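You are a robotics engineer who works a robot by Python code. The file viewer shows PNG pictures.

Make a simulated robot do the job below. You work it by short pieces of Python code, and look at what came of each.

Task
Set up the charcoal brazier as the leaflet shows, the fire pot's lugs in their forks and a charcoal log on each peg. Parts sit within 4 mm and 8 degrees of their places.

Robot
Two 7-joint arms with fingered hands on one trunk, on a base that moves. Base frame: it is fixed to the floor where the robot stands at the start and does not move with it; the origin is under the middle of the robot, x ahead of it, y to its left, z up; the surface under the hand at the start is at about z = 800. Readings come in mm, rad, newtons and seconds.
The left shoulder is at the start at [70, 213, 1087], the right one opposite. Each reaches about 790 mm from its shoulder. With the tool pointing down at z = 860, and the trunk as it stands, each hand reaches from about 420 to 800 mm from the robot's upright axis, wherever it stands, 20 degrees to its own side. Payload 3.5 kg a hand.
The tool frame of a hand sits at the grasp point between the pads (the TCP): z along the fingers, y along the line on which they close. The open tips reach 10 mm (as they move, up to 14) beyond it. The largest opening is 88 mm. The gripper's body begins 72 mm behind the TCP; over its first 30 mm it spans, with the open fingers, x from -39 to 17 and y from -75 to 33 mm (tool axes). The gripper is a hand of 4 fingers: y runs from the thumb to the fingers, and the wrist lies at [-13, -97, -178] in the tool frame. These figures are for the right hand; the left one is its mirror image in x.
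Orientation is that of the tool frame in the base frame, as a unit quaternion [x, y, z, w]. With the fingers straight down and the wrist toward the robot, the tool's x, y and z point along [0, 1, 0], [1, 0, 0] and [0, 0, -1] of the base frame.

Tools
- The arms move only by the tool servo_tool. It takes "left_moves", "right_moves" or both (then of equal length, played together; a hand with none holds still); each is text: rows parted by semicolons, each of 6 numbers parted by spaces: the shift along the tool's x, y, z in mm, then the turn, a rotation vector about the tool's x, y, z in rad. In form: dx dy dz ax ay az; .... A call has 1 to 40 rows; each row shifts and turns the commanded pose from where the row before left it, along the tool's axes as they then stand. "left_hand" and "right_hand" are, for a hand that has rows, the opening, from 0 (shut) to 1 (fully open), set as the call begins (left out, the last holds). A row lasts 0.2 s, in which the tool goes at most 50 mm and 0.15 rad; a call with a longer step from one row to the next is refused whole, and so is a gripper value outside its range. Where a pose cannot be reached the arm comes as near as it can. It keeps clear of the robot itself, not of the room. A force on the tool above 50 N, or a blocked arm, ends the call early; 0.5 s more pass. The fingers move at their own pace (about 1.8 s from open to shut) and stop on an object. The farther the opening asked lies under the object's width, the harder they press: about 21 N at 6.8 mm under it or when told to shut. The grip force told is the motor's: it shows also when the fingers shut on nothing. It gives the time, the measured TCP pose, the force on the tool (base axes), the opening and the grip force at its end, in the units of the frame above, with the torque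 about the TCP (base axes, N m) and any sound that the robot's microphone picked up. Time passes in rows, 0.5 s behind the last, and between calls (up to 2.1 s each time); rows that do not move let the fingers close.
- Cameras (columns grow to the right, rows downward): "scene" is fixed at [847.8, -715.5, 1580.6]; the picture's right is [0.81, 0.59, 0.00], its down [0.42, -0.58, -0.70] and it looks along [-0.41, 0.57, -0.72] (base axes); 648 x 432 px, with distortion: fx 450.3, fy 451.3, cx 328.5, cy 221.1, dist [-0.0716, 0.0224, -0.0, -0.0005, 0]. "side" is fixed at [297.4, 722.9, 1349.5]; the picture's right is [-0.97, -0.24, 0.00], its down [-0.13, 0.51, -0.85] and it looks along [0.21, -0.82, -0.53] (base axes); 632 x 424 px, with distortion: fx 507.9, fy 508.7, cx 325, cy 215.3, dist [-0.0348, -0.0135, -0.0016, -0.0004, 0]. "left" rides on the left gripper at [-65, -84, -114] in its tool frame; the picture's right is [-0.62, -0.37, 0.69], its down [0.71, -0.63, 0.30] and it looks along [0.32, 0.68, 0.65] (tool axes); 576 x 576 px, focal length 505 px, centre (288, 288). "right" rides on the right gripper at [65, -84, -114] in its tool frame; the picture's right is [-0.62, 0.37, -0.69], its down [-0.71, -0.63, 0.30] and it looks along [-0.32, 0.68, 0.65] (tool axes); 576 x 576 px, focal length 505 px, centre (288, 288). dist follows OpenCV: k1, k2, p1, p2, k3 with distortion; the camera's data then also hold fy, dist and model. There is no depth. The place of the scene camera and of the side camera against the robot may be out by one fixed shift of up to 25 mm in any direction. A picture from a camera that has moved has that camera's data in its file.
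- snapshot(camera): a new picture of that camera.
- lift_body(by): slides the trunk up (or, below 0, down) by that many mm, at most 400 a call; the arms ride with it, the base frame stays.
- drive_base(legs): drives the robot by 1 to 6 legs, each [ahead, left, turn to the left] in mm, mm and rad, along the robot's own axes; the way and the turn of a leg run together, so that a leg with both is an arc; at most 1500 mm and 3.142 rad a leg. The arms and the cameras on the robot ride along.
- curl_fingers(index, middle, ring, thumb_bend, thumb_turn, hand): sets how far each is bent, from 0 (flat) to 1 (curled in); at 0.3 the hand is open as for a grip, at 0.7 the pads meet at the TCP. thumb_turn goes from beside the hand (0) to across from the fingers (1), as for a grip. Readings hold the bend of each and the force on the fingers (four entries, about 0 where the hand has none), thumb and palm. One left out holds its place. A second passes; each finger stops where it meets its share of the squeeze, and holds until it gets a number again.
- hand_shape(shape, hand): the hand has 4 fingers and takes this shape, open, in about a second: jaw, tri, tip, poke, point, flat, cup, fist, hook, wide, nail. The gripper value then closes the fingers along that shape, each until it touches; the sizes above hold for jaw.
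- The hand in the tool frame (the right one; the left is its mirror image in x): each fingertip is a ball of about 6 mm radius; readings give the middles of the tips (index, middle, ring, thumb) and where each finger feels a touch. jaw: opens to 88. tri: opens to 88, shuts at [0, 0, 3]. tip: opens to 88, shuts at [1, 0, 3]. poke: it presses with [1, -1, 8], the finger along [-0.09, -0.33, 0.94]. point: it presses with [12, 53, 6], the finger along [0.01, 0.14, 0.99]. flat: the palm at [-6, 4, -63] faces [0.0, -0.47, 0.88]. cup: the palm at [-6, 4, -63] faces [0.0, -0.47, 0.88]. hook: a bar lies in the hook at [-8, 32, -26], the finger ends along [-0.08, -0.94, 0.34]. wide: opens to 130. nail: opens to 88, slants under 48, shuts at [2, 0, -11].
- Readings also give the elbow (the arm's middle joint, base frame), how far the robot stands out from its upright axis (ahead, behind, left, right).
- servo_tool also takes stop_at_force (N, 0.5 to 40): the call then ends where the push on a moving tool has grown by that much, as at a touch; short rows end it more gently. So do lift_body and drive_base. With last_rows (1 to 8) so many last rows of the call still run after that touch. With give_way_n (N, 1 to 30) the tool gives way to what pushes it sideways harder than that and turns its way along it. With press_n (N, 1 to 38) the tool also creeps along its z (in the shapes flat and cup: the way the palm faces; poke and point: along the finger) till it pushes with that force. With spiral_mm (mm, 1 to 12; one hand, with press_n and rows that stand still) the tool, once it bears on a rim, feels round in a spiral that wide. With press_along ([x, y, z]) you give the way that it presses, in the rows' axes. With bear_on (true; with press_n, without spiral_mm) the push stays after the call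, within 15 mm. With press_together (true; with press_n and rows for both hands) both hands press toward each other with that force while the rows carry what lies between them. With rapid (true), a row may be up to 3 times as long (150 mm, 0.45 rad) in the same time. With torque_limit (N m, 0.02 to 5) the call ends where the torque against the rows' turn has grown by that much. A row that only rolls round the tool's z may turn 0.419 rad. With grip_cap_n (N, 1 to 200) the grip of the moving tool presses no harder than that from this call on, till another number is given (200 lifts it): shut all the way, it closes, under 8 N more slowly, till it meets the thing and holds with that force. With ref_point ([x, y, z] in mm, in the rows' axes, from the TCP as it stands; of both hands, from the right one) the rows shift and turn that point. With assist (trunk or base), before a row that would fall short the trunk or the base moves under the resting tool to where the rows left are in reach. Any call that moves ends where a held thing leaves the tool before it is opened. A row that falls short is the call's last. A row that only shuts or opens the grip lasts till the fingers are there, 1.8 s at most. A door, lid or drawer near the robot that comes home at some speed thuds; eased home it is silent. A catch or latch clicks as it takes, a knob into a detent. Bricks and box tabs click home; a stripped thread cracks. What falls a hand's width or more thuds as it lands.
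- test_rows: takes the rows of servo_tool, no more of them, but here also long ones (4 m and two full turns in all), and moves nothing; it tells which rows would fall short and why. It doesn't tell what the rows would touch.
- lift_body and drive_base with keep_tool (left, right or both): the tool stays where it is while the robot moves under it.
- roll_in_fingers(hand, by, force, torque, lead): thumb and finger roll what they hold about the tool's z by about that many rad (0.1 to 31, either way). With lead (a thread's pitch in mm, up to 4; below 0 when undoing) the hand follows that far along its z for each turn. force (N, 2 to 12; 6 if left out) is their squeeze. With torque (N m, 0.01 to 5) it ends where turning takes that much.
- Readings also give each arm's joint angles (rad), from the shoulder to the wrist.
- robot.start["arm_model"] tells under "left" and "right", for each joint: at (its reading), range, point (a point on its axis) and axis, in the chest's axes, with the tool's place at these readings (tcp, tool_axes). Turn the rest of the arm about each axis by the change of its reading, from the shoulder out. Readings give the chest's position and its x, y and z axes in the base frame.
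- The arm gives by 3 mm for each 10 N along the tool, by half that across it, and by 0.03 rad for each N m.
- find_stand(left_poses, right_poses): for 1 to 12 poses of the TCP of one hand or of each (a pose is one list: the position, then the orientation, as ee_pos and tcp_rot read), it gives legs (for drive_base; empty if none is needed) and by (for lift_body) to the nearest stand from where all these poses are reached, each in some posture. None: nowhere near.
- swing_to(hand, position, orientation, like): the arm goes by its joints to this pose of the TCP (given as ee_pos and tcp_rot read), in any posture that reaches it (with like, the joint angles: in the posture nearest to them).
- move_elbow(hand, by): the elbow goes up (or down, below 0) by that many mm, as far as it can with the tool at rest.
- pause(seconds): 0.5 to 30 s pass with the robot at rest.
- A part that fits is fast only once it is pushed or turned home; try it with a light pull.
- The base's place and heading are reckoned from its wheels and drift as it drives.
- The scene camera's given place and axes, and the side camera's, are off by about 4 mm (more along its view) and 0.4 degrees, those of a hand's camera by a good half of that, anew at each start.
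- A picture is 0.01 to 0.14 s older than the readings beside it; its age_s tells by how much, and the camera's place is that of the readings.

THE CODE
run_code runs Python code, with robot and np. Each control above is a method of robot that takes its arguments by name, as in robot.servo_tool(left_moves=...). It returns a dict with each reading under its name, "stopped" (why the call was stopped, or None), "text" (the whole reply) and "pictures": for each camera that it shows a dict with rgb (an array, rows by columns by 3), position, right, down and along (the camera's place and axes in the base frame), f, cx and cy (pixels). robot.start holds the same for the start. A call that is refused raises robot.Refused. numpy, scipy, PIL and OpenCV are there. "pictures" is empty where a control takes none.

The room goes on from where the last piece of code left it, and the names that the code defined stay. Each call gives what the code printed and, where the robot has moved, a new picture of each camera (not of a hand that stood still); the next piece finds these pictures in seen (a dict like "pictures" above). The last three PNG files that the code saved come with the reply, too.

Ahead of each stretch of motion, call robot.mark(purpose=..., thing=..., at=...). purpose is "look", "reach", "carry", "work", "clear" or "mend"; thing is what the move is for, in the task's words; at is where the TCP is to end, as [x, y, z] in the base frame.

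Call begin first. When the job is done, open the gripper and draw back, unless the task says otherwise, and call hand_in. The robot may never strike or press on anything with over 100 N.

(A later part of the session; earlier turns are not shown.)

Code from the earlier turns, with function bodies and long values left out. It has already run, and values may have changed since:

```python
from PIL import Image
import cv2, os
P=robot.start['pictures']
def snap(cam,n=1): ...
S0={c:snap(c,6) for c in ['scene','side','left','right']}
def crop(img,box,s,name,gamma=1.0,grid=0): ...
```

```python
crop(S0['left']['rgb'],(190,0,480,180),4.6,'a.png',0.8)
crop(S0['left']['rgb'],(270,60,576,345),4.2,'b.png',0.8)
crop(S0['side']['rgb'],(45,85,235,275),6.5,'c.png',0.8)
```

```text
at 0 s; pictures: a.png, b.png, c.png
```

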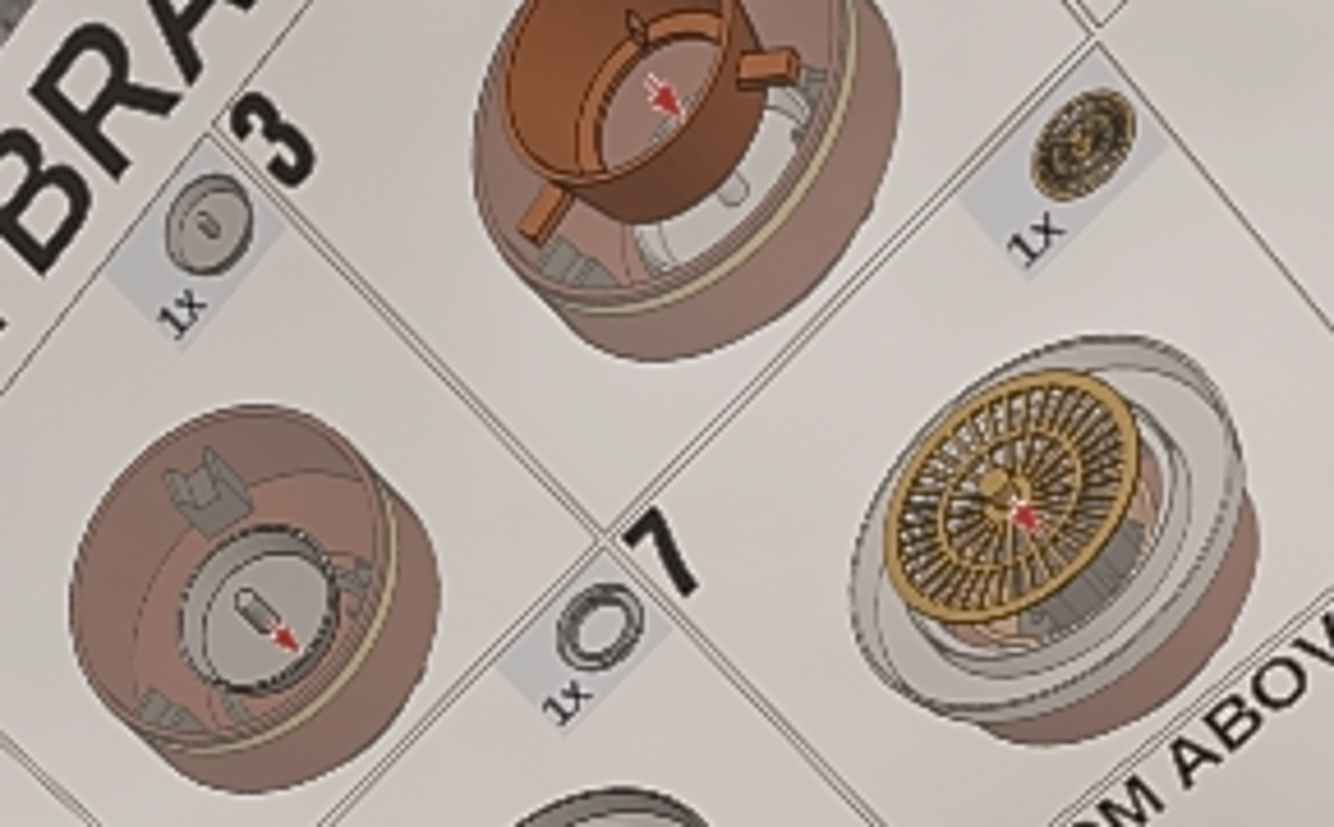

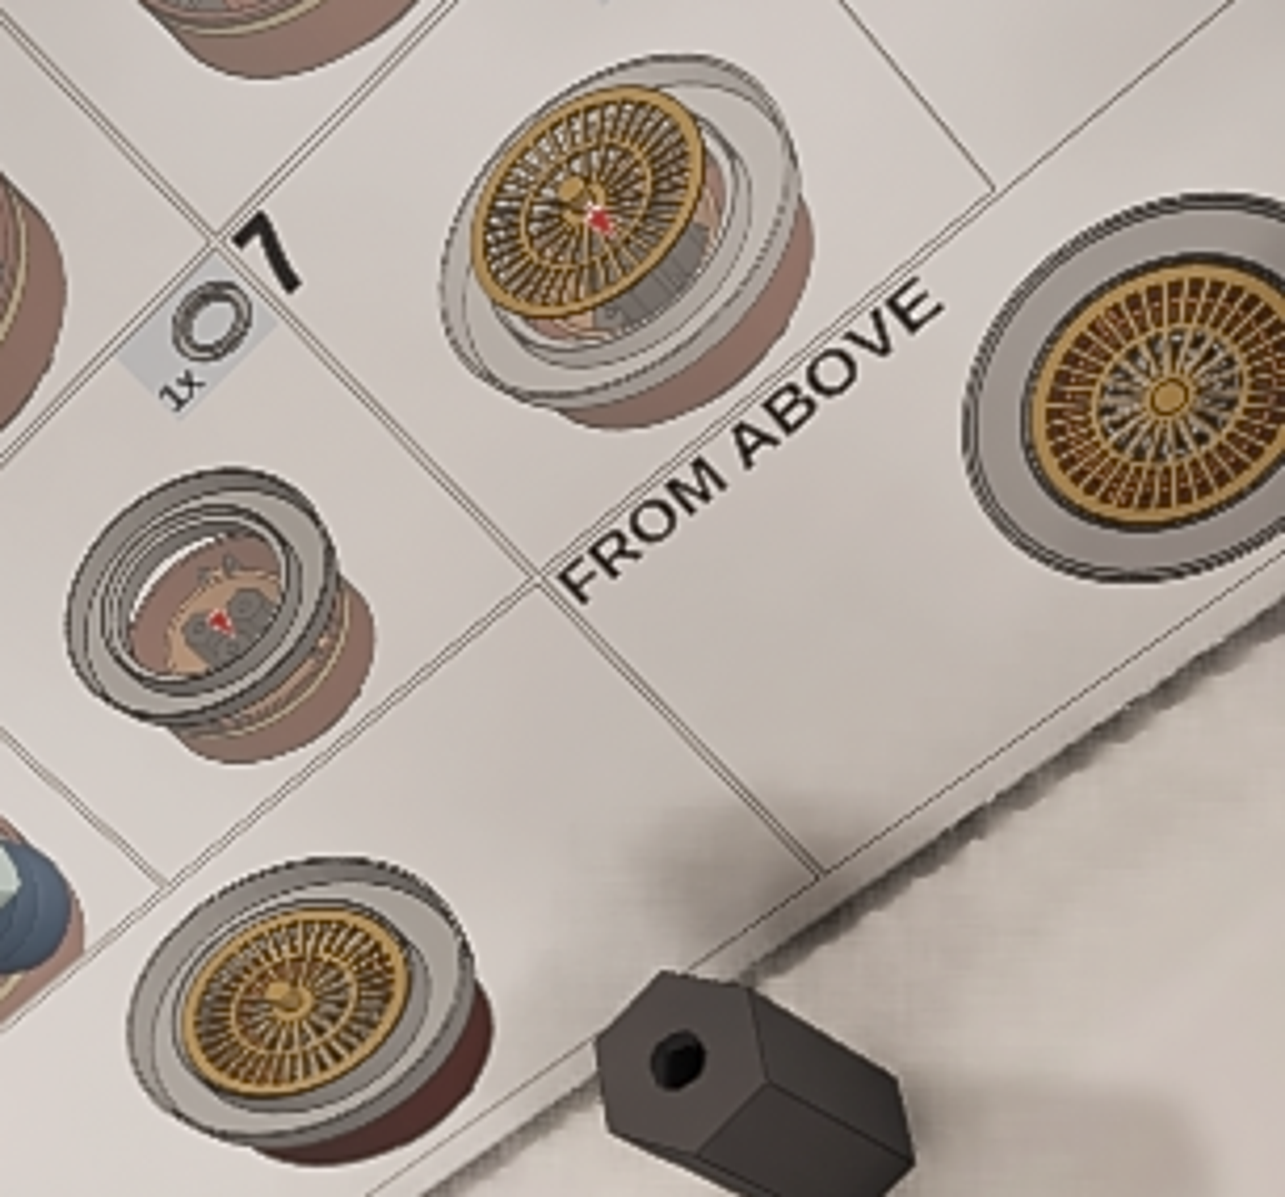

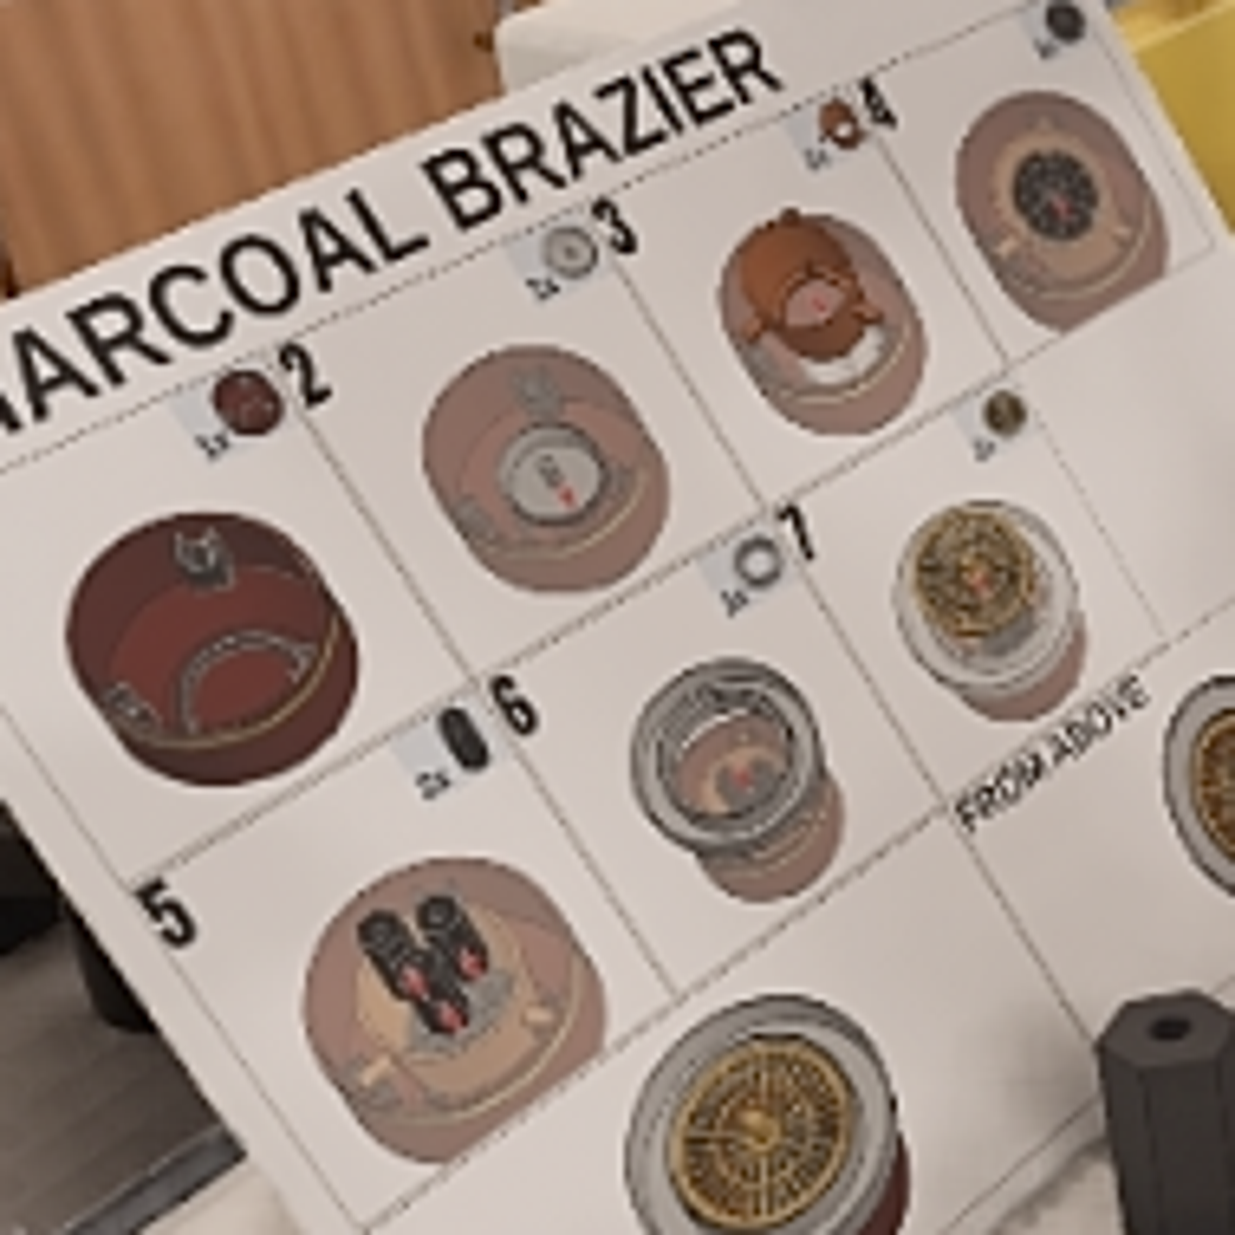

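```python
from scipy.spatial.transform import Rotation as Rot
from scipy.optimize import least_squares
from scipy import ndimage as ndi
from PIL import ImageDraw
np.set_printoptions(precision=2,suppress=True,linewidth=160)
def camR(p):
    R=np.array([p['right'],p['down'],p['along']],float).T
    u,s,vt=np.linalg.svd(R); return u@vt
def proj(p,X):
    X=np.atleast_2d(np.array(X,float)); c=(X-p['position'])@camR(p)
    x=c[:,0]/c[:,2]; y=c[:,1]/c[:,2]
    if 'dist' in p:
        k1,k2,p1,p2,k3=p['dist']; r2=x*x+y*y; f=1+k1*r2+k2*r2**2+k3*r2**3
        x,y=x*f+2*p1*x*y+p2*(r2+2*x*x), y*f+p1*(r2+2*y*y)+2*p2*x*y
    return np.c_[p['f']*x+p['cx'],p.get('fy',p['f'])*y+p['cy']]
def ray(p,uv):
    K=np.array([[p['f'],0,p['cx']],[0,p.get('fy',p['f']),p['cy']],[0,0,1.]])
    n=cv2.undistortPoints(np.array(uv,float).reshape(-1,1,2),K,np.array(p.get('dist',np.zeros(5)),float)).reshape(-1,2)
    d=np.c_[n,np.ones(len(n))]@camR(p).T
    return d/np.linalg.norm(d,axis=1)[:,None]
def onz(p,uv,z):
    d=ray(p,uv); t=(z-p['position'][2])/d[:,2]; return (p['position']+d*t[:,None]).squeeze()
def tri(obs):
    A=np.zeros((3,3));b=np.zeros(3)
    for p,uv in obs:
        d=ray(p,uv)[0]; M=np.eye(3)-np.outer(d,d); A+=M; b+=M@p['position']
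    X=np.linalg.solve(A,b); return X,[ (proj(p,X)[0]-uv) for p,uv in obs]
pts={'logA':{'side':(224.3,242.7),'scene':(452.1,185.7),'left':(430.8,311.8)},
'logB':{'scene':(374.0,276.6),'right':(16.4,147.0)},
'logC':{'scene':(344.9,296.7),'right':(68.1,228.9)},
'grate':{'scene':(396.7,335.3),'right':(107.3,179.8)},
'knob':{'scene':(305.1,387.7),'right':(208.1,351.7),'side':(314.7,130.7)},
'post':{'side':(280.7,345.3),'scene':(424.7,141.5)}}
for k,v in pts.items():
    print(k,*tri([(S0[c],np.array(uv)) for c,uv in v.items()]))
    if len(v)==3: print('   ss',*tri([(S0[c],np.array(v[c])) for c in ['scene','side']]))
st=robot.start
def pose(r,h): return np.array(r[h+'_ee_pos'],float),Rot.from_quat(r[h+'_tcp_rot']).as_matrix()
def tips(r,h):
    p,R=pose(r,h); return p+np.array(r[h+'_fingertips'])@R.T
def overlay(p,box,s,name,curves=[],points=[],gamma=0.8,grid=10):
    im=crop(p['rgb'],box,s,None,gamma,grid); d=ImageDraw.Draw(im)
    T=lambda X:(proj(p,X)+.5-np.array(box[:2]))*s
    cols=[(0,255,0),(255,0,255),(0,200,255),(255,255,0),(255,60,60)]
    for i,c in enumerate(curves):
        d.line([tuple(q) for q in T(c)],fill=cols[i%5],width=1)
    for X in points:
        q=T(X)[0]; d.line([(q[0]-5,q[1]),(q[0]+5,q[1])],fill=(0,255,0)); d.line([(q[0],q[1]-5),(q[0],q[1]+5)],fill=(0,255,0))
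    if name: im.save(name)
    return im
overlay(S0['scene'],(200,130,300,230),8,'a.png',points=tips(st,'right'))
overlay(S0['scene'],(380,20,480,120),8,'b.png',points=tips(st,'left'))
overlay(S0['side'],(230,50,360,150),8,'c.png',points=tips(st,'left'))
```

```text
logA [613.75 113.84 875.55] [array([2.7 , 3.49]), array([ 0.51, -1.39]), array([-1.95, -8.85])]
   ss [617.9  107.75 877.43] [array([1.18, 0.06]), array([1.72, 0.06])]
logB [ 601.84 -220.37  863.31] [array([ 0.26, -0.21]), array([0.2 , 0.87])]
logC [ 582.   -291.72  861.81] [array([ 0.85, -0.52]), array([0.49, 2.38])]
grate [ 693.09 -276.15  805.82] [array([ 0.08, -0.06]), array([0.03, 0.18])]
knob [ 621.53 -467.53  833.05] [array([ 1.36, -2.15]), array([ 8.4, -0.1]), array([1.28, 2.59])]
   ss [ 624.93 -473.14  837.94] [array([0.82, 0.3 ]), array([ 0.56, -0.11])]
post [468.34 269.34 846.69] [array([ 3.06, -0.28]), array([1.47, 0.23])]
at 0 s; pictures: a.png, b.png, c.png
```

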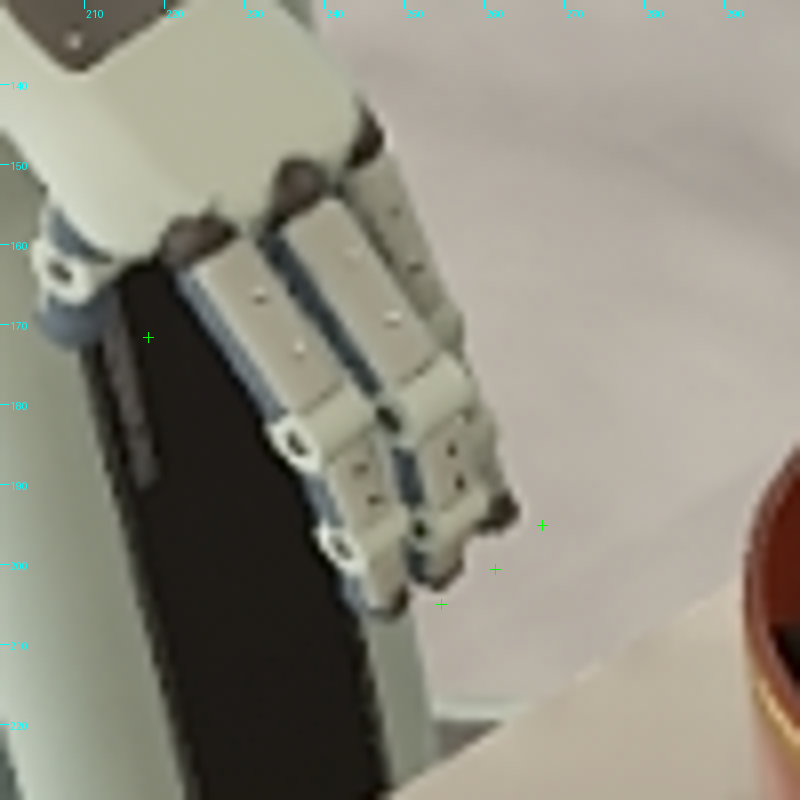

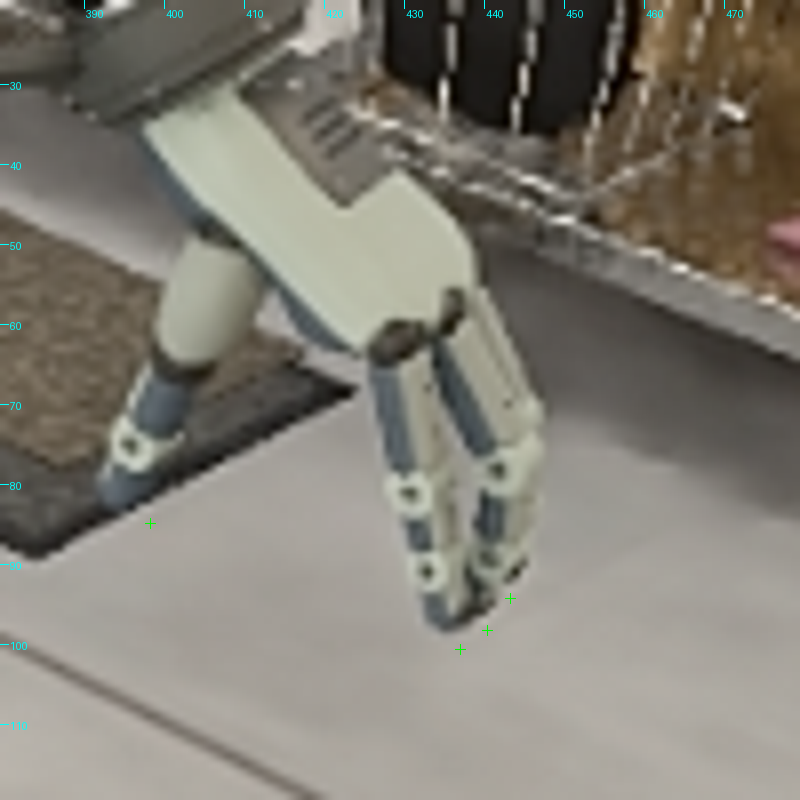

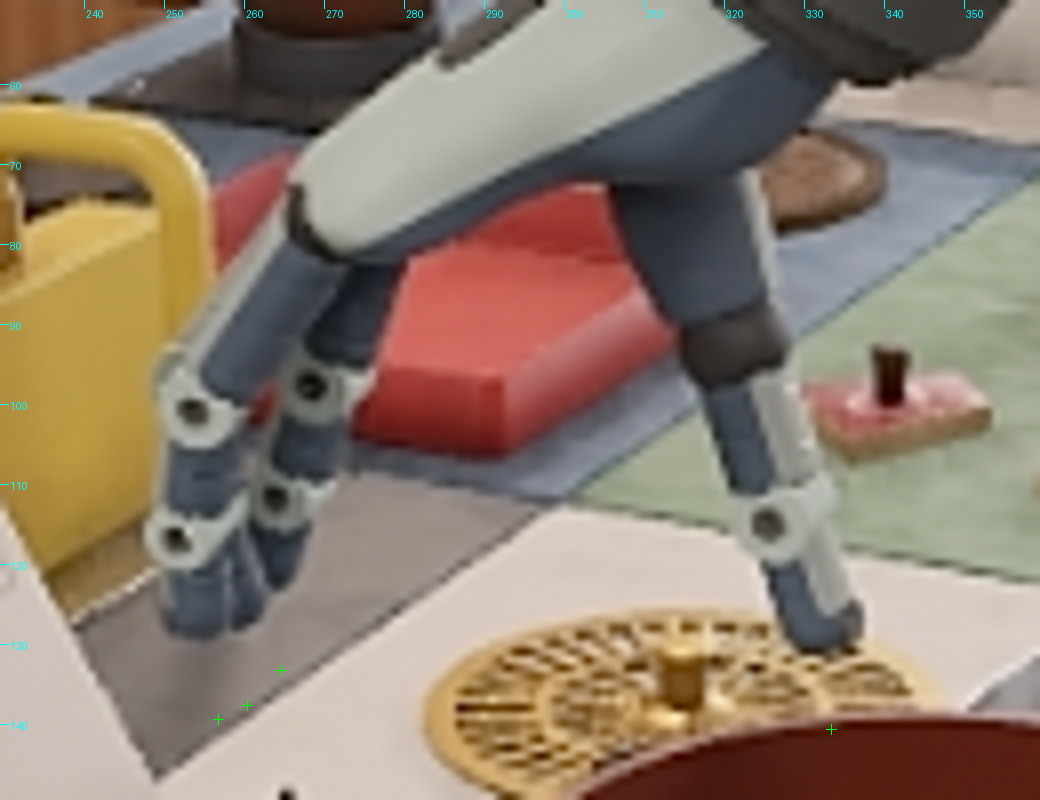

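```python
CAMS=['scene','side','left','right']
IM={'0'+c:(c,S0[c]) for c in CAMS}   # image id -> (camera, picture)
cal=np.zeros(27)
def corr(cam,p,cal_=None):
    c=cal if cal_ is None else cal_
    i=CAMS.index(cam); e=c[3+6*i:9+6*i]; R=camR(p); q=dict(p)
    q['position']=p['position']+R@e[:3]+(c[:3] if i<2 else 0)
    R2=R@Rot.from_rotvec(np.radians(e[3:])).as_matrix()
    q['right'],q['down'],q['along']=R2.T
    return q
sig=np.r_[[14]*3,[2.5,2.5,4,.28,.28,.28]*2,[1.5,1.5,2.2,.17,.17,.17]*2]
def C(i): return corr(*IM[i])
PT={k:{'0'+c:np.array(uv) for c,uv in v.items()} for k,v in pts.items()}
tl=tips(st,'left'); tr=tips(st,'right')
KN=[('0side',tl[3],(332,126.4),1.5),('0side',tl[2],(253.9,125.1),1.5),('0side',tl[1],(258.5,124.3),1.5),('0side',tl[0],(263.5,119.3),1.5),
('0scene',tl[3],(394.5,80.1),1),('0scene',tl[0],(435.4,95.8),1),('0scene',tr[2],(246.8,203.3),1.5),('0scene',tr[1],(253.9,199.5),1.5),('0scene',tr[0],(260.8,192.6),1.5),('0scene',tr[3],(208.5,169.5),1.5)]
def ba0():
    global cal
    names=list(PT); X0=np.array([tri([(C(i),uv) for i,uv in PT[k].items()])[0] for k in names])
    def f(x):
        c=x[:27]; X=x[27:].reshape(-1,3); cs={i:corr(*IM[i],c) for i in IM}; r=[c/sig]
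        for k,Xk in zip(names,X):
            for i,uv in PT[k].items(): r.append((proj(cs[i],Xk)[0]-uv)/0.4)
        for i,Xk,uv,s in KN: r.append((proj(cs[i],Xk)[0]-uv)/s)
        return np.concatenate(r)
    s=least_squares(f,np.r_[cal,X0.ravel()]); cal=s.x[:27]
    print(cal[:3],cal[3:].reshape(4,6)); print(s.fun[27:])
    cov=np.linalg.inv(s.jac.T@s.jac); sd=np.sqrt(np.diag(cov))[27:].reshape(-1,3)
    for k,X,d in zip(names,s.x[27:].reshape(-1,3),sd): print(k,X,d)
ba0()
overlay(C('0left'),(150,200,450,576),3,'a.png',points=tl,grid=20)
overlay(C('0right'),(120,200,420,576),3,'b.png',points=tr,grid=20)
crop(S0['scene']['rgb'],(145,230,375,432),5.5,'c.png',0.7,10)
```

```text
[ -5.01  13.32 -15.89] [[ 0.94  0.45  1.03 -0.05  0.2   0.37]
 [ 0.94 -0.   -0.43  0.11 -0.   -0.01]
 [ 0.57 -0.61 -0.29  0.05  0.05 -0.02]
 [-0.68 -0.84 -0.17  0.15 -0.09  0.02]]
[-0.24  0.16 -0.22 -0.32  0.08 -0.08  0.09 -0.07  0.    0.04  0.55 -0.34  0.04  0.27 -0.58  0.42 -0.04 -0.37 -0.32  0.16 -0.13 -0.18 -0.07 -0.19  0.09 -0.01
  0.17  0.03 -0.32 -0.    0.98  0.06  0.34 -0.37 -0.14  0.23  0.79  0.18 -0.38  0.19  0.26  0.09  0.26 -0.41 -0.28  0.36  0.74 -0.09]
logA [616.31 118.58 861.18] [1.21 1.34 1.49]
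logB [ 604.85 -216.59  860.26] [1.22 1.51 2.32]
logC [ 584.91 -287.7   859.89] [1.22 1.28 2.26]
grate [ 694.02 -273.1   805.7 ] [1.48 1.47 2.65]
knob [ 620.85 -460.68  824.44] [1.39 1.39 2.41]
post [467.11 281.29 829.74] [1.35 1.79 2.16]
at 0 s; pictures: a.png, b.png, c.png
```

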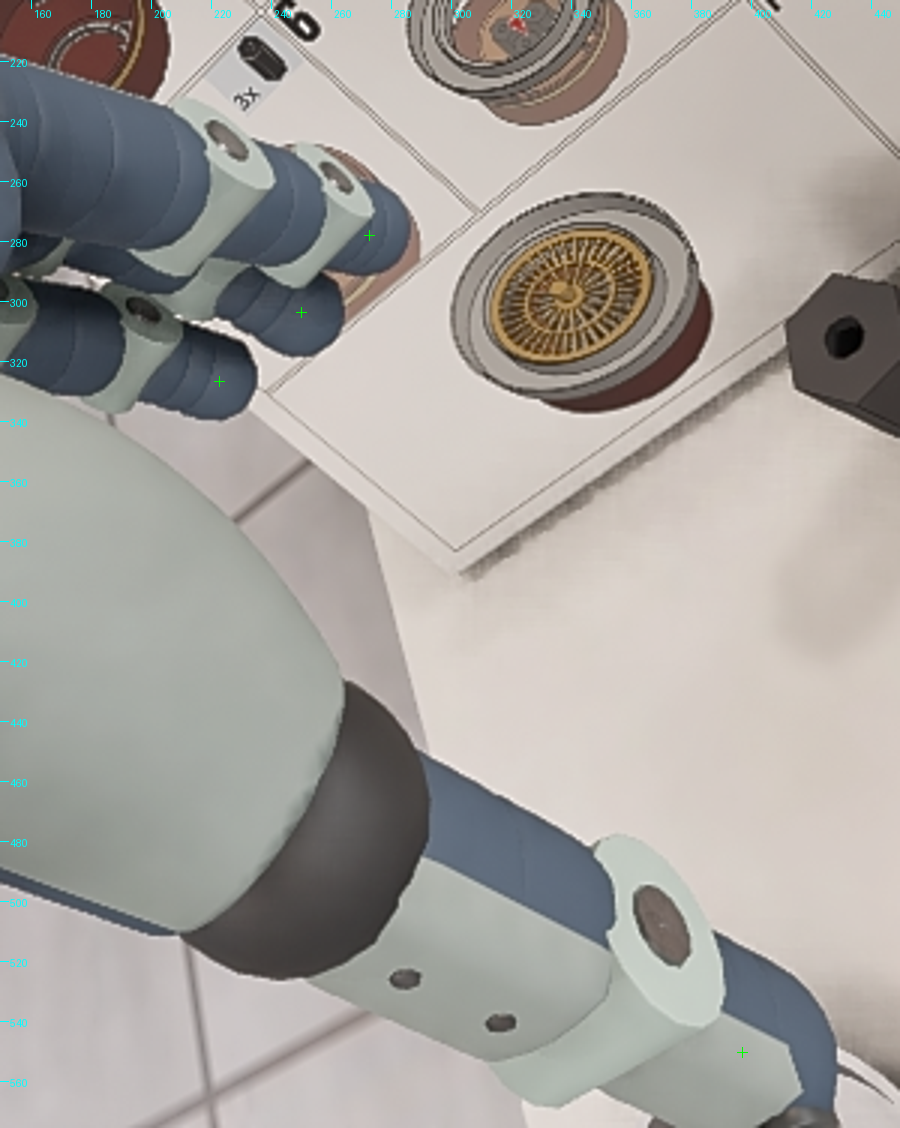

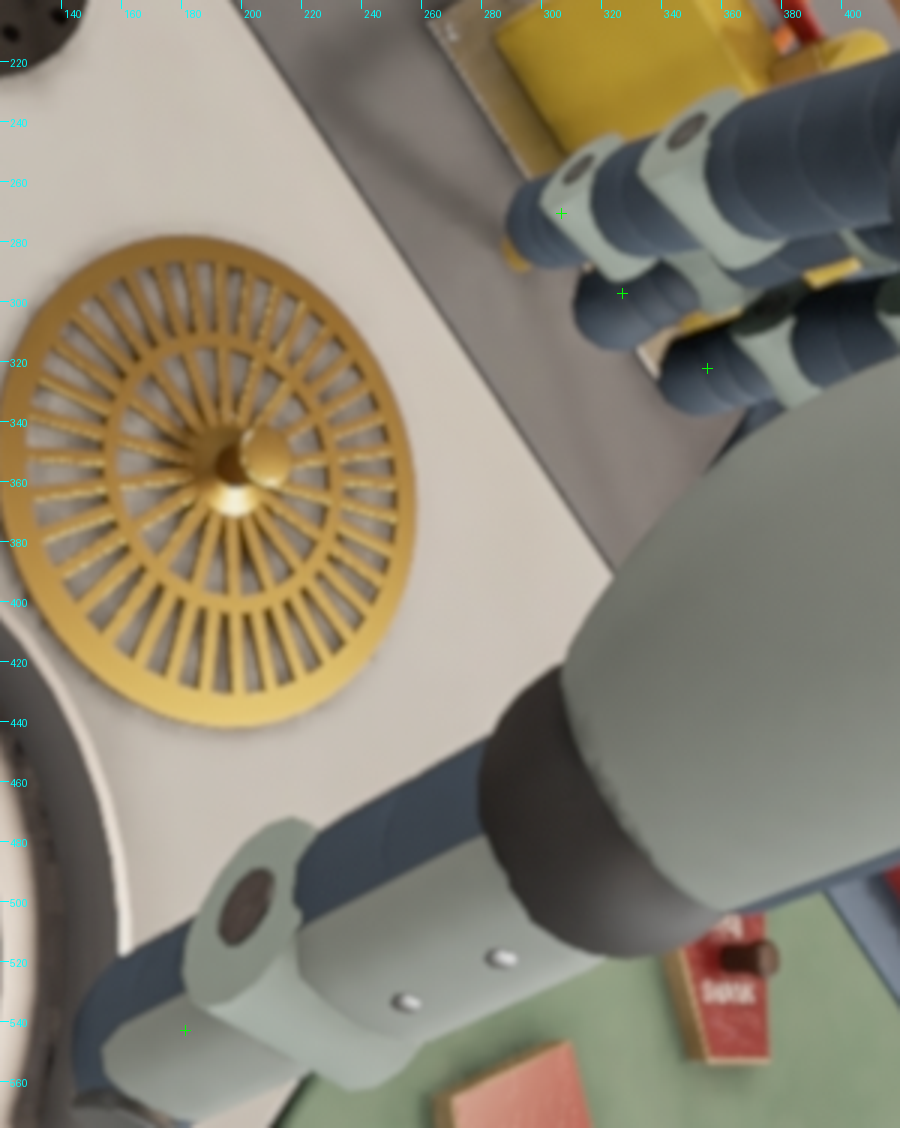

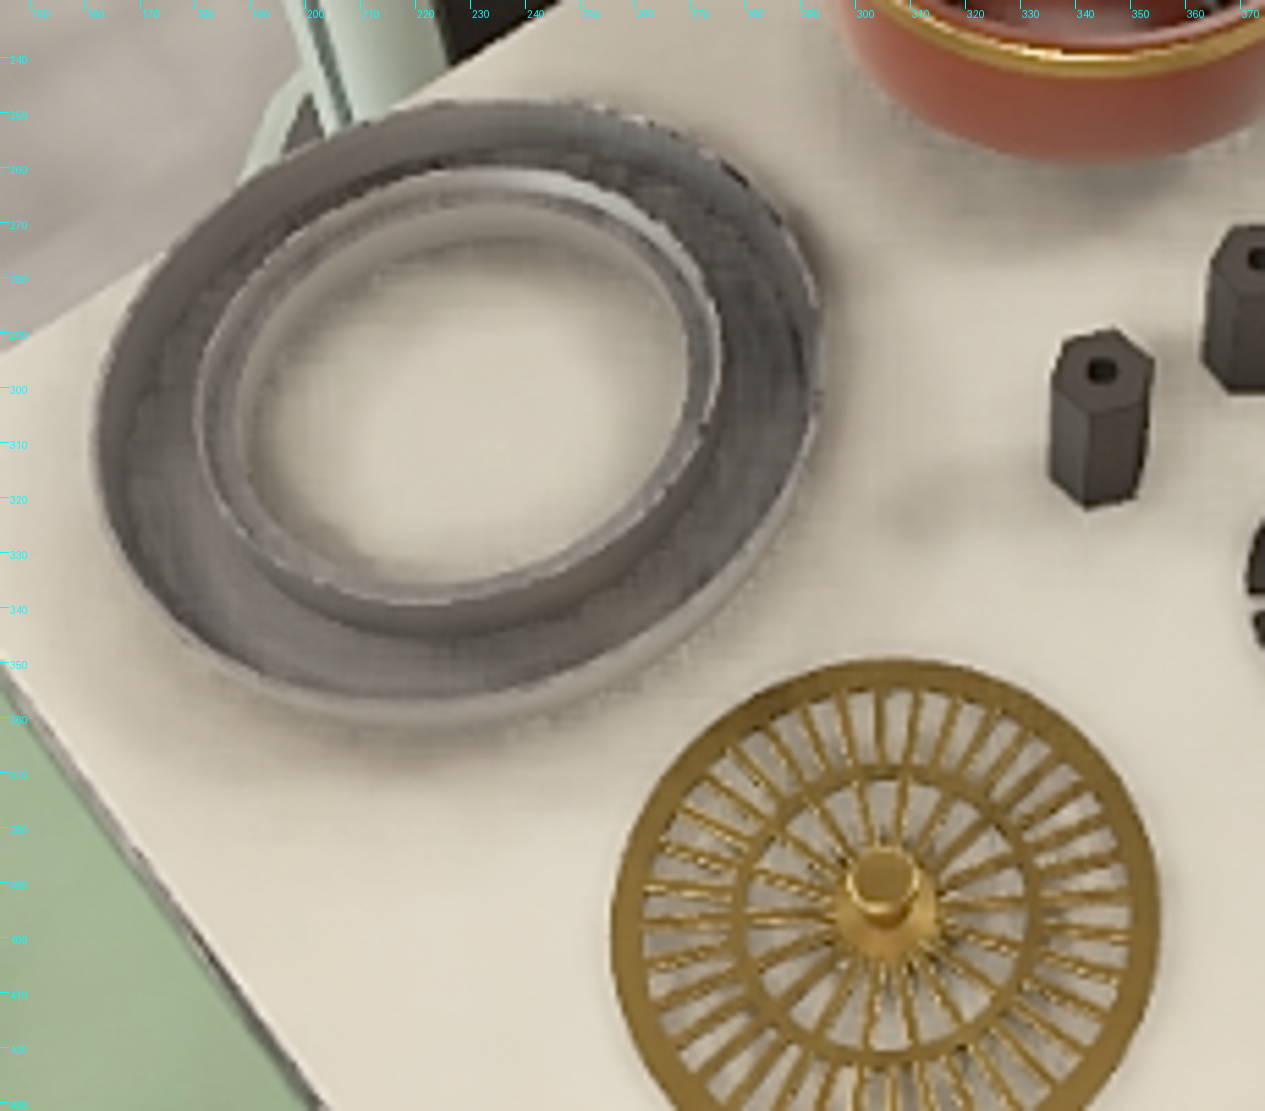

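```python
def circ(c,r=None,n=120,a0=0,a1=360):
    if r is None: r=c[3]
    a=np.radians(np.linspace(a0,a1,n)); return np.c_[c[0]+r*np.cos(a),c[1]+r*np.sin(a),np.full(n,c[2])]
def cres(p,uv,c):
    uv=np.atleast_2d(uv); X=np.atleast_2d(onz(p,uv,c[2])); a=np.arctan2(X[:,1]-c[1],X[:,0]-c[0])
    f=lambda a:proj(p,np.c_[c[0]+c[3]*np.cos(a),c[1]+c[3]*np.sin(a),np.full(len(a),c[2])])
    q=f(a); t=f(a+1e-3)-q; t/=np.linalg.norm(t,axis=1)[:,None]
    return (uv-q)[:,0]*t[:,1]-(uv-q)[:,1]*t[:,0]
def cp(o,s,L): return np.array(L,float)/s+np.array(o)-.5
def fitc(obs,c0,fix={}):
    free=[i for i in range(4) if i not in fix]
    def mk(x):
        c=np.array(c0,float); c[free]=x
        for i,v in fix.items(): c[i]=v
        return c
    s=least_squares(lambda x:np.concatenate([cres(C(i),uv,mk(x)) for i,uv in obs.items()]),np.array(c0,float)[free],loss='soft_l1',f_scale=.4)
    return mk(s.x),np.sqrt(np.mean(s.fun**2))
def edges(p,c,arcs,w=1.5,step=4,mode='grad',sg=0.6):
    img=p['rgb'].astype(float); out=[]
    for a0,a1 in arcs:
        n=max(2,int((a1-a0)/step)); q=proj(p,circ(c,n=n,a0=a0,a1=a1)); t=proj(p,circ(c,n=n,a0=a0+.1,a1=a1+.1))-q
        t/=np.linalg.norm(t,axis=1)[:,None]; nn=np.c_[t[:,1],-t[:,0]]
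        s=np.arange(-w-2,w+2.01,.1)
        for qi,ni,ti in zip(q,nn,t):
            if not(3<qi[0]<img.shape[1]-4 and 3<qi[1]<img.shape[0]-4): continue
            pr=0
            for o in(-1,0,1):
                P_=qi+s[:,None]*ni+o*ti
                pr=pr+np.stack([ndi.map_coordinates(img[...,k],[P_[:,1],P_[:,0]],order=1) for k in range(3)],1)/3
            if mode=='grad': g=np.linalg.norm(ndi.gaussian_filter1d(pr,sg*10,axis=0,order=1),axis=1)
            elif mode=='bright': g=-ndi.gaussian_filter1d(pr.mean(1),sg*10,order=2)
            m=np.abs(s)<=w; j=np.argmax(np.where(m,g,-1e9))
            if abs(s[j])<w-.15: out.append(qi+s[j]*ni)
    return np.array(out)
CO={}
CO['bowl']={'0side':cp((245,110),6,[(283,320),(945,325),(610,175),(615,459),(400,420),(830,425),(400,203),(830,207)]),'0scene':cp((280,120),6.5,[(90,545),(731,545),(405,323),(410,762),(180,392),(620,378),(200,705),(630,697)])}
CO['pot']={'0side':cp((200,210),6,[(502,290),(987,290),(745,145),(745,436),(570,185),(920,187),(570,388),(920,390)]),'0scene':cp((280,120),6.5,[(555,268),(886,275),(715,172),(730,376)]),'0left':cp((380,270),4,[(453,900),(484,730),(570,605),(784,503),(480,1060),(560,1222)])}
CO['pan']={'0side':cp((200,210),6,[(256,875),(716,850),(495,692),(480,1036),(330,742),(655,742),(320,990),(650,985)]),'0scene':cp((280,120),6.5,[(818,160),(1061,175),(930,91),(945,239)])}
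CO['ringO']={'0side':cp((245,110),6,[(1261,240),(900,92),(1000,353),(1200,155),(1200,312),(700,130)]),'0scene':cp((145,230),5.5,[(93,445),(820,360),(490,101),(400,703),(200,222),(720,160),(200,652),(680,605)]),'0right':cp((0,110),3.6,[(0,874),(250,925),(420,1050),(548,1255)])}
CO['ringI']={'0side':cp((245,110),6,[(1167,220),(930,114),(960,306),(1100,150),(1100,285),(760,150)]),'0scene':cp((145,230),5.5,[(198,410),(723,360),(490,166),(420,602),(290,232),(640,213),(270,557),(620,537)]),'0right':cp((0,110),3.6,[(0,1047),(200,1090),(380,1250)])}
CO['grill']={'0scene':cp((145,230),5.5,[(610,935),(1161,915),(895,658),(700,730),(1080,725)]),'0right':cp((0,110),3.6,[(426,880),(931,930),(650,605),(710,1197),(500,680),(850,715),(870,1120)]),'0side':cp((245,110),6,[(228,180),(430,97)])}
CO['grate']={'0scene':cp((320,260),10,[(517,750),(1028,790),(750,546),(590,603),(960,640)]),'0right':cp((0,110),3.6,[(206,210),(537,300),(320,99),(430,417),(480,400)])}
CI={}
for k,c0 in {'bowl':(480,-100,920,100),'pot':(480,110,870,55),'pan':(467,281,820,50),'ringO':(420,-400,830,130),'ringI':(420,-400,830,90),'grill':(621,-461,804,80),'grate':(694,-273,806,48)}.items():
    CI[k],e=fitc(CO[k],c0); print(k,CI[k],e)
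def ov(i,box,s,name,keys=None,**k): return overlay(C(i),box,s,name,curves=[circ(CI[q]) for q in (keys or CI)],**k)
ov('0side',(220,110,470,400),4.5,'a.png'); ov('0scene',(150,120,460,432),4,'b.png')
```

```text
bowl [ 465.23 -122.38  915.55  103.38] 0.45635647831807474
pot [450.84 114.23 861.4   63.5 ] 0.35847966283234606
pan [467.32 282.13 818.28  51.54] 0.44999815999823095
ringO [ 389.68 -405.31  833.12  127.8 ] 0.6668702451783984
ringI [ 389.92 -405.33  834.72   92.25] 0.6973631452830329
grill [ 620.79 -460.82  802.38   85.52] 0.6334797409901607
grate [ 694.47 -272.5   802.29   48.49] 0.30967354433446076
at 0 s; pictures: a.png, b.png
```

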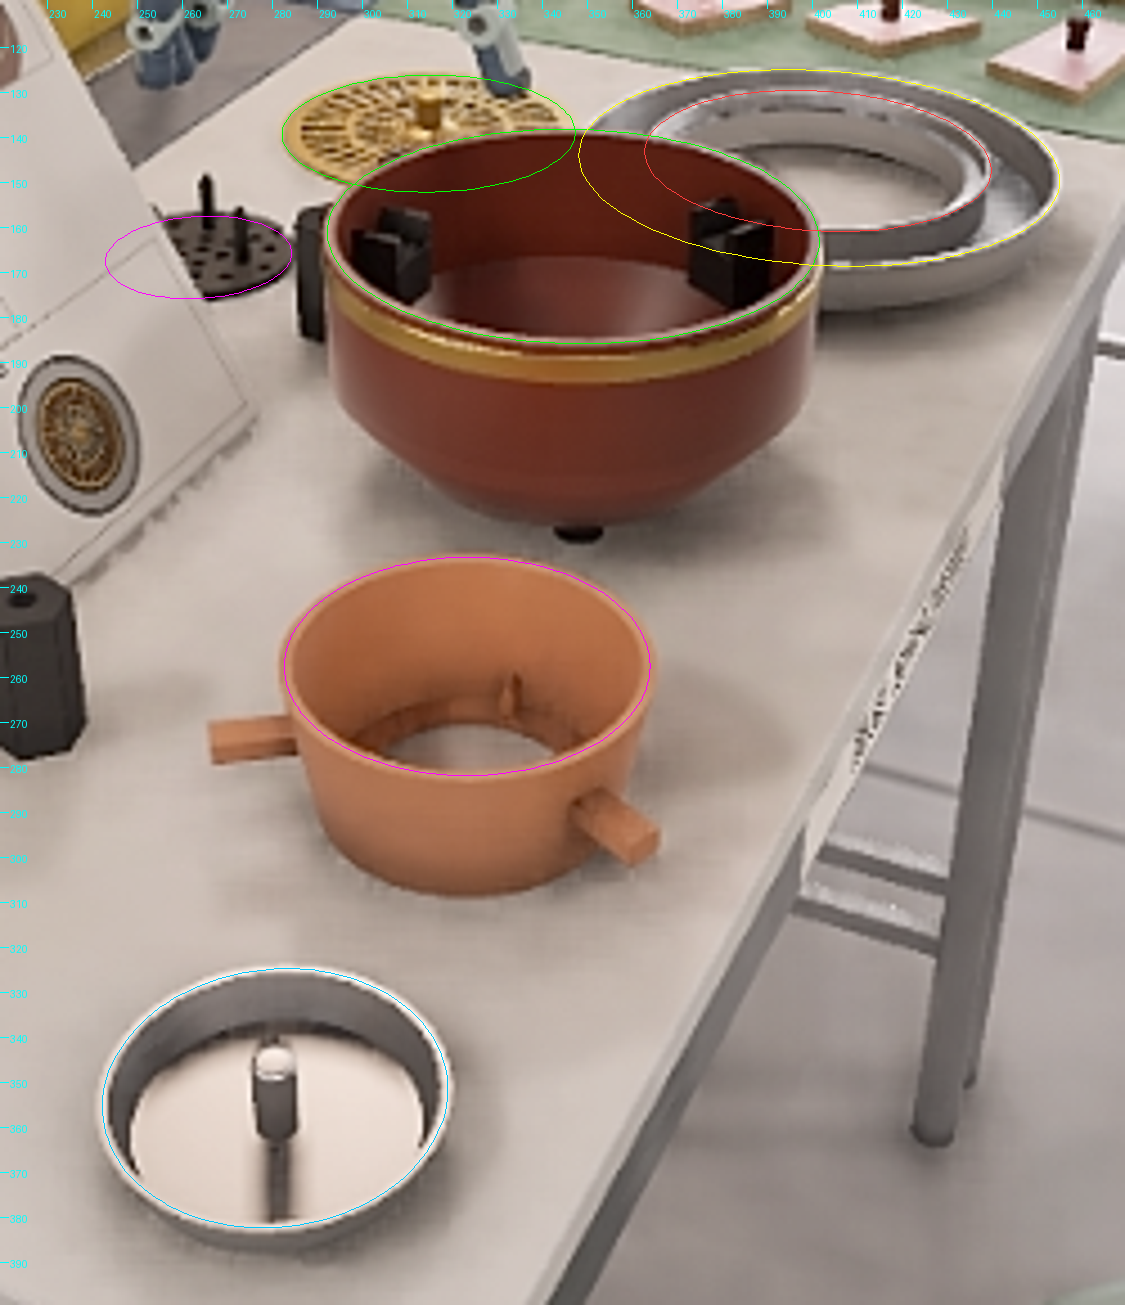

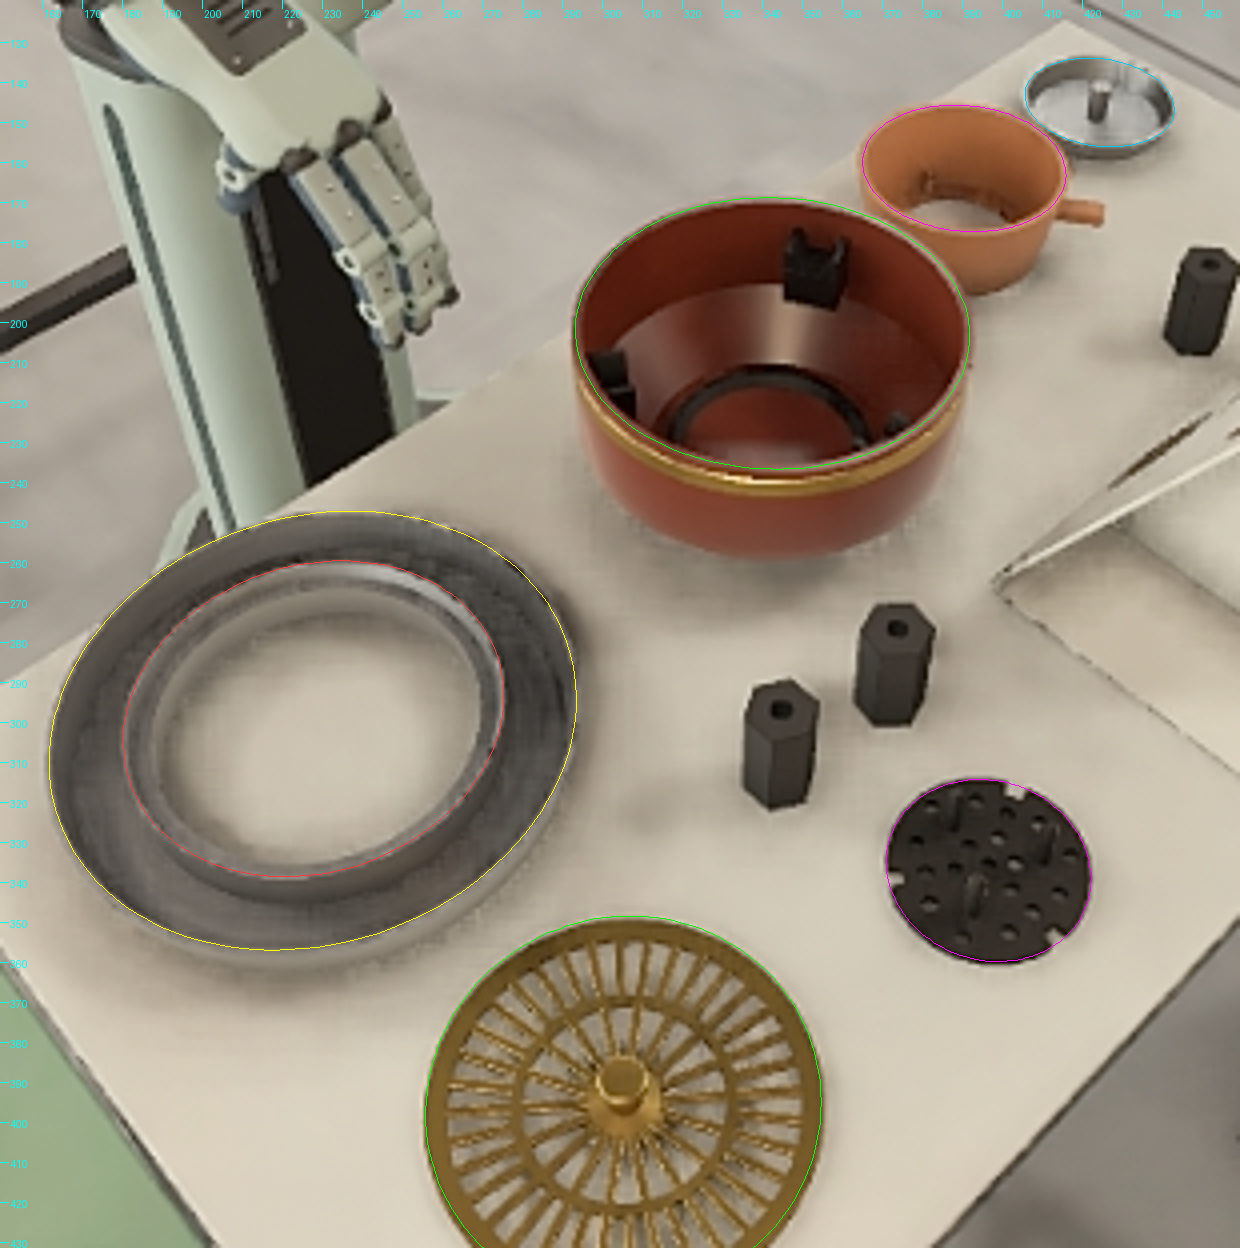

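```python
def vis_edges(i,k,arcs,mode,w=1.2):
    return edges(C(i),CI[k],arcs,w=w,mode=mode)
CO['bowl']={'0side':vis_edges('0side','bowl',[(0,180)],'bright'),'0scene':vis_edges('0scene','bowl',[(-140,30)],'bright')}
# keep the clicked far-side points too
CO['bowl']['0side']=np.r_[CO['bowl']['0side'],cp((245,110),6,[(610,175),(400,203),(830,207)])]
CO['bowl']['0scene']=np.r_[CO['bowl']['0scene'],cp((280,120),6.5,[(405,323),(180,392),(620,378)])]
CO['grill']={'0scene':vis_edges('0scene','grill',[(40,250)],'grad'),'0right':vis_edges('0right','grill',[(0,360)],'grad',2),'0side':vis_edges('0side','grill',[(-80,50)],'grad')}
CO['grate']={'0scene':vis_edges('0scene','grate',[(0,360)],'grad'),'0right':vis_edges('0right','grate',[(0,360)],'grad',1.5),'0side':vis_edges('0side','grate',[(90,260)],'grad')}
CO['pot']['0side']=vis_edges('0side','pot',[(10,200)],'bright'); CO['pot']['0side']=np.r_[CO['pot']['0side'],cp((200,210),6,[(745,145),(570,185),(920,187)])]
def ba(verbose=True):
    global cal,XP
    names=list(PT); X0=np.array([tri([(C(i),uv) for i,uv in PT[k].items()])[0] for k in names]); cn=list(CO)
    n=len(names)*3
    def f(x):
        c=x[:27]; X=x[27:27+n].reshape(-1,3); Q=x[27+n:].reshape(-1,4); cs={i:corr(*IM[i],c) for i in IM}; r=[c/sig]
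        for k,Xk in zip(names,X):
            for i,uv in PT[k].items(): r.append((proj(cs[i],Xk)[0]-uv)/(0.35 if IM[i][0] in('scene','side') else 0.7))
        for i,Xk,uv,s in KN: r.append((proj(cs[i],Xk)[0]-uv)/s)
        for k,q in zip(cn,Q):
            for i,uv in CO[k].items(): r.append(cres(cs[i],uv,q)/((0.35 if IM[i][0] in('scene','side') else 0.6)*max(1,np.sqrt(len(uv)/6))))
        r.append(np.array(EXTRA(dict(zip(names,X)),dict(zip(cn,Q)))))
        return np.concatenate(r)
    s=least_squares(f,np.r_[cal,X0.ravel(),np.array([CI[k] for k in cn]).ravel()],loss='soft_l1',f_scale=2,x_scale='jac'); cal=s.x[:27]
    sd=np.sqrt(np.diag(np.linalg.inv(s.jac.T@s.jac)))
    XP=dict(zip(names,s.x[27:27+n].reshape(-1,3)))
    for k,q in zip(cn,s.x[27+n:].reshape(-1,4)): CI[k]=q
    if verbose:
        print(cal[:3],cal[3:].reshape(4,6),'cost',s.cost,len(s.fun))
        for k,d in zip(names,sd[27:27+n].reshape(-1,3)): print(k,XP[k],d,{i:proj(C(i),XP[k])[0]-uv for i,uv in PT[k].items()})
        for k,d in zip(cn,sd[27+n:].reshape(-1,4)): print(k,CI[k],d,{i:round(float(np.sqrt(np.mean(cres(C(i),uv,CI[k])**2))),2) for i,uv in CO[k].items()})
def EXTRA(X,Q):
    return [(X['logA'][2]-X['logB'][2])/.3,(X['logC'][2]-X['logB'][2])/.3,*((X['post'][:2]-Q['pan'][:2])/.3),*((X['knob'][:2]-Q['grill'][:2])/.3),*((X['grate'][:2]-Q['grate'][:2])/.3),*((Q['ringO'][:2]-Q['ringI'][:2])/.3)]
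ba()
def rect(p,c,z,half,s=5,gamma=.7,name=None,rings=[],rays=[]):
    n=int(2*half*s); g=(np.arange(n)+.5)/s-half
    # picture up = +x, picture left = +y
    YY,XX=np.meshgrid(-g,-g); X=np.c_[c[0]+XX.ravel(),c[1]+YY.ravel(),np.full(n*n,z)]
    uv=proj(p,X).astype(np.float32).reshape(n,n,2)
    a=cv2.remap((255*(p['rgb']/255.)**gamma).astype(np.uint8),uv[...,0],uv[...,1],cv2.INTER_CUBIC)
    im=Image.fromarray(a); d=ImageDraw.Draw(im); m=n/2
    for r in rings: d.ellipse([m-r*s,m-r*s,m+r*s,m+r*s],outline=(0,255,0))
    for an in rays: d.line([(m,m),(m-np.sin(np.radians(an))*n,m-np.cos(np.radians(an))*n)],fill=(0,255,255))
    d.line([(m-4,m),(m+4,m)],fill=(255,0,0)); d.line([(m,m-4),(m,m+4)],fill=(255,0,0))
    if name: im.save(name)
    return im
def row(ims,name):
    W=sum(i.width for i in ims); H=max(i.height for i in ims); o=Image.new('RGB',(W,H)); x=0
    for i in ims: o.paste(i,(x,0)); x+=i.width
    o.save(name)
row([rect(C(i),CI['grate'],805,60,5.5,.5) for i in('0scene','0right')],'a.png')
crop(S0['side']['rgb'],(290,140,400,190),12,'b.png',0.5,5)
crop(S0['scene']['rgb'],(288,168,398,245),12,'c.png',0.5,5)
```

```text
[ -7.36  14.38 -15.85] [[ 0.04  0.64  1.97 -0.15  0.36  0.44]
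 [ 0.13 -0.26 -1.57  0.08 -0.1   0.2 ]
 [ 0.65 -0.61 -1.7   0.05  0.05 -0.04]
 [ 0.07 -1.05 -1.03  0.12 -0.22 -0.12]] cost 66.16834242042324 640
logA [617.14 118.53 859.8 ] [1.06 1.3  1.2 ] {'0side': array([0.12, 0.31]), '0scene': array([-0.09,  0.1 ]), '0left': array([-0.22, -0.35])}
logB [ 604.35 -216.06  859.71] [1.09 1.16 1.2 ] {'0scene': array([-0.07, -0.1 ]), '0right': array([ 0.18, -0.12])}
logC [ 584.29 -287.46  859.66] [1.1  1.13 1.22] {'0scene': array([ 0.01, -0.14]), '0right': array([0.19, 0.03])}
grate [ 693.84 -272.17  804.73] [1.22 1.22 1.62] {'0scene': array([-0.  ,  0.18]), '0right': array([-0.13, -0.61])}
knob [ 620.95 -460.71  824.  ] [1.29 1.35 1.54] {'0scene': array([0.04, 0.79]), '0right': array([ 0.19, -0.43]), '0side': array([ 0.07, -0.24])}
post [467.96 282.57 828.55] [1.06 1.52 1.59] {'0side': array([-0.19,  0.14]), '0scene': array([ 0.06, -0.23])}
bowl [ 465.54 -121.98  914.65  102.32] [0.88 1.02 1.   0.47] {'0side': 0.37, '0scene': 0.25}
pot [451.18 114.81 859.87  63.03] [0.9  1.19 1.19 0.33] {'0side': 0.36, '0scene': 0.2, '0left': 0.27}
pan [468.03 282.69 816.63  51.83] [1.06 1.51 1.56 0.32] {'0side': 0.52, '0scene': 0.26}
ringO [ 389.47 -404.84  832.25  127.64] [1.18 1.23 1.36 0.44] {'0side': 0.33, '0scene': 0.55, '0right': 0.68}
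ringI [ 389.56 -404.79  834.32   91.86] [1.18 1.23 1.36 0.39] {'0side': 0.54, '0scene': 0.6, '0right': 0.39}
grill [ 621.15 -460.89  801.21   86.13] [1.28 1.34 1.47 0.37] {'0scene': 0.21, '0right': 0.4, '0side': 0.38}
grate [ 693.91 -272.12  800.93   49.15] [1.2  1.21 1.32 0.24] {'0scene': 0.31, '0right': 0.67, '0side': 0.29}
at 0 s; pictures: a.png, b.png, c.png
```

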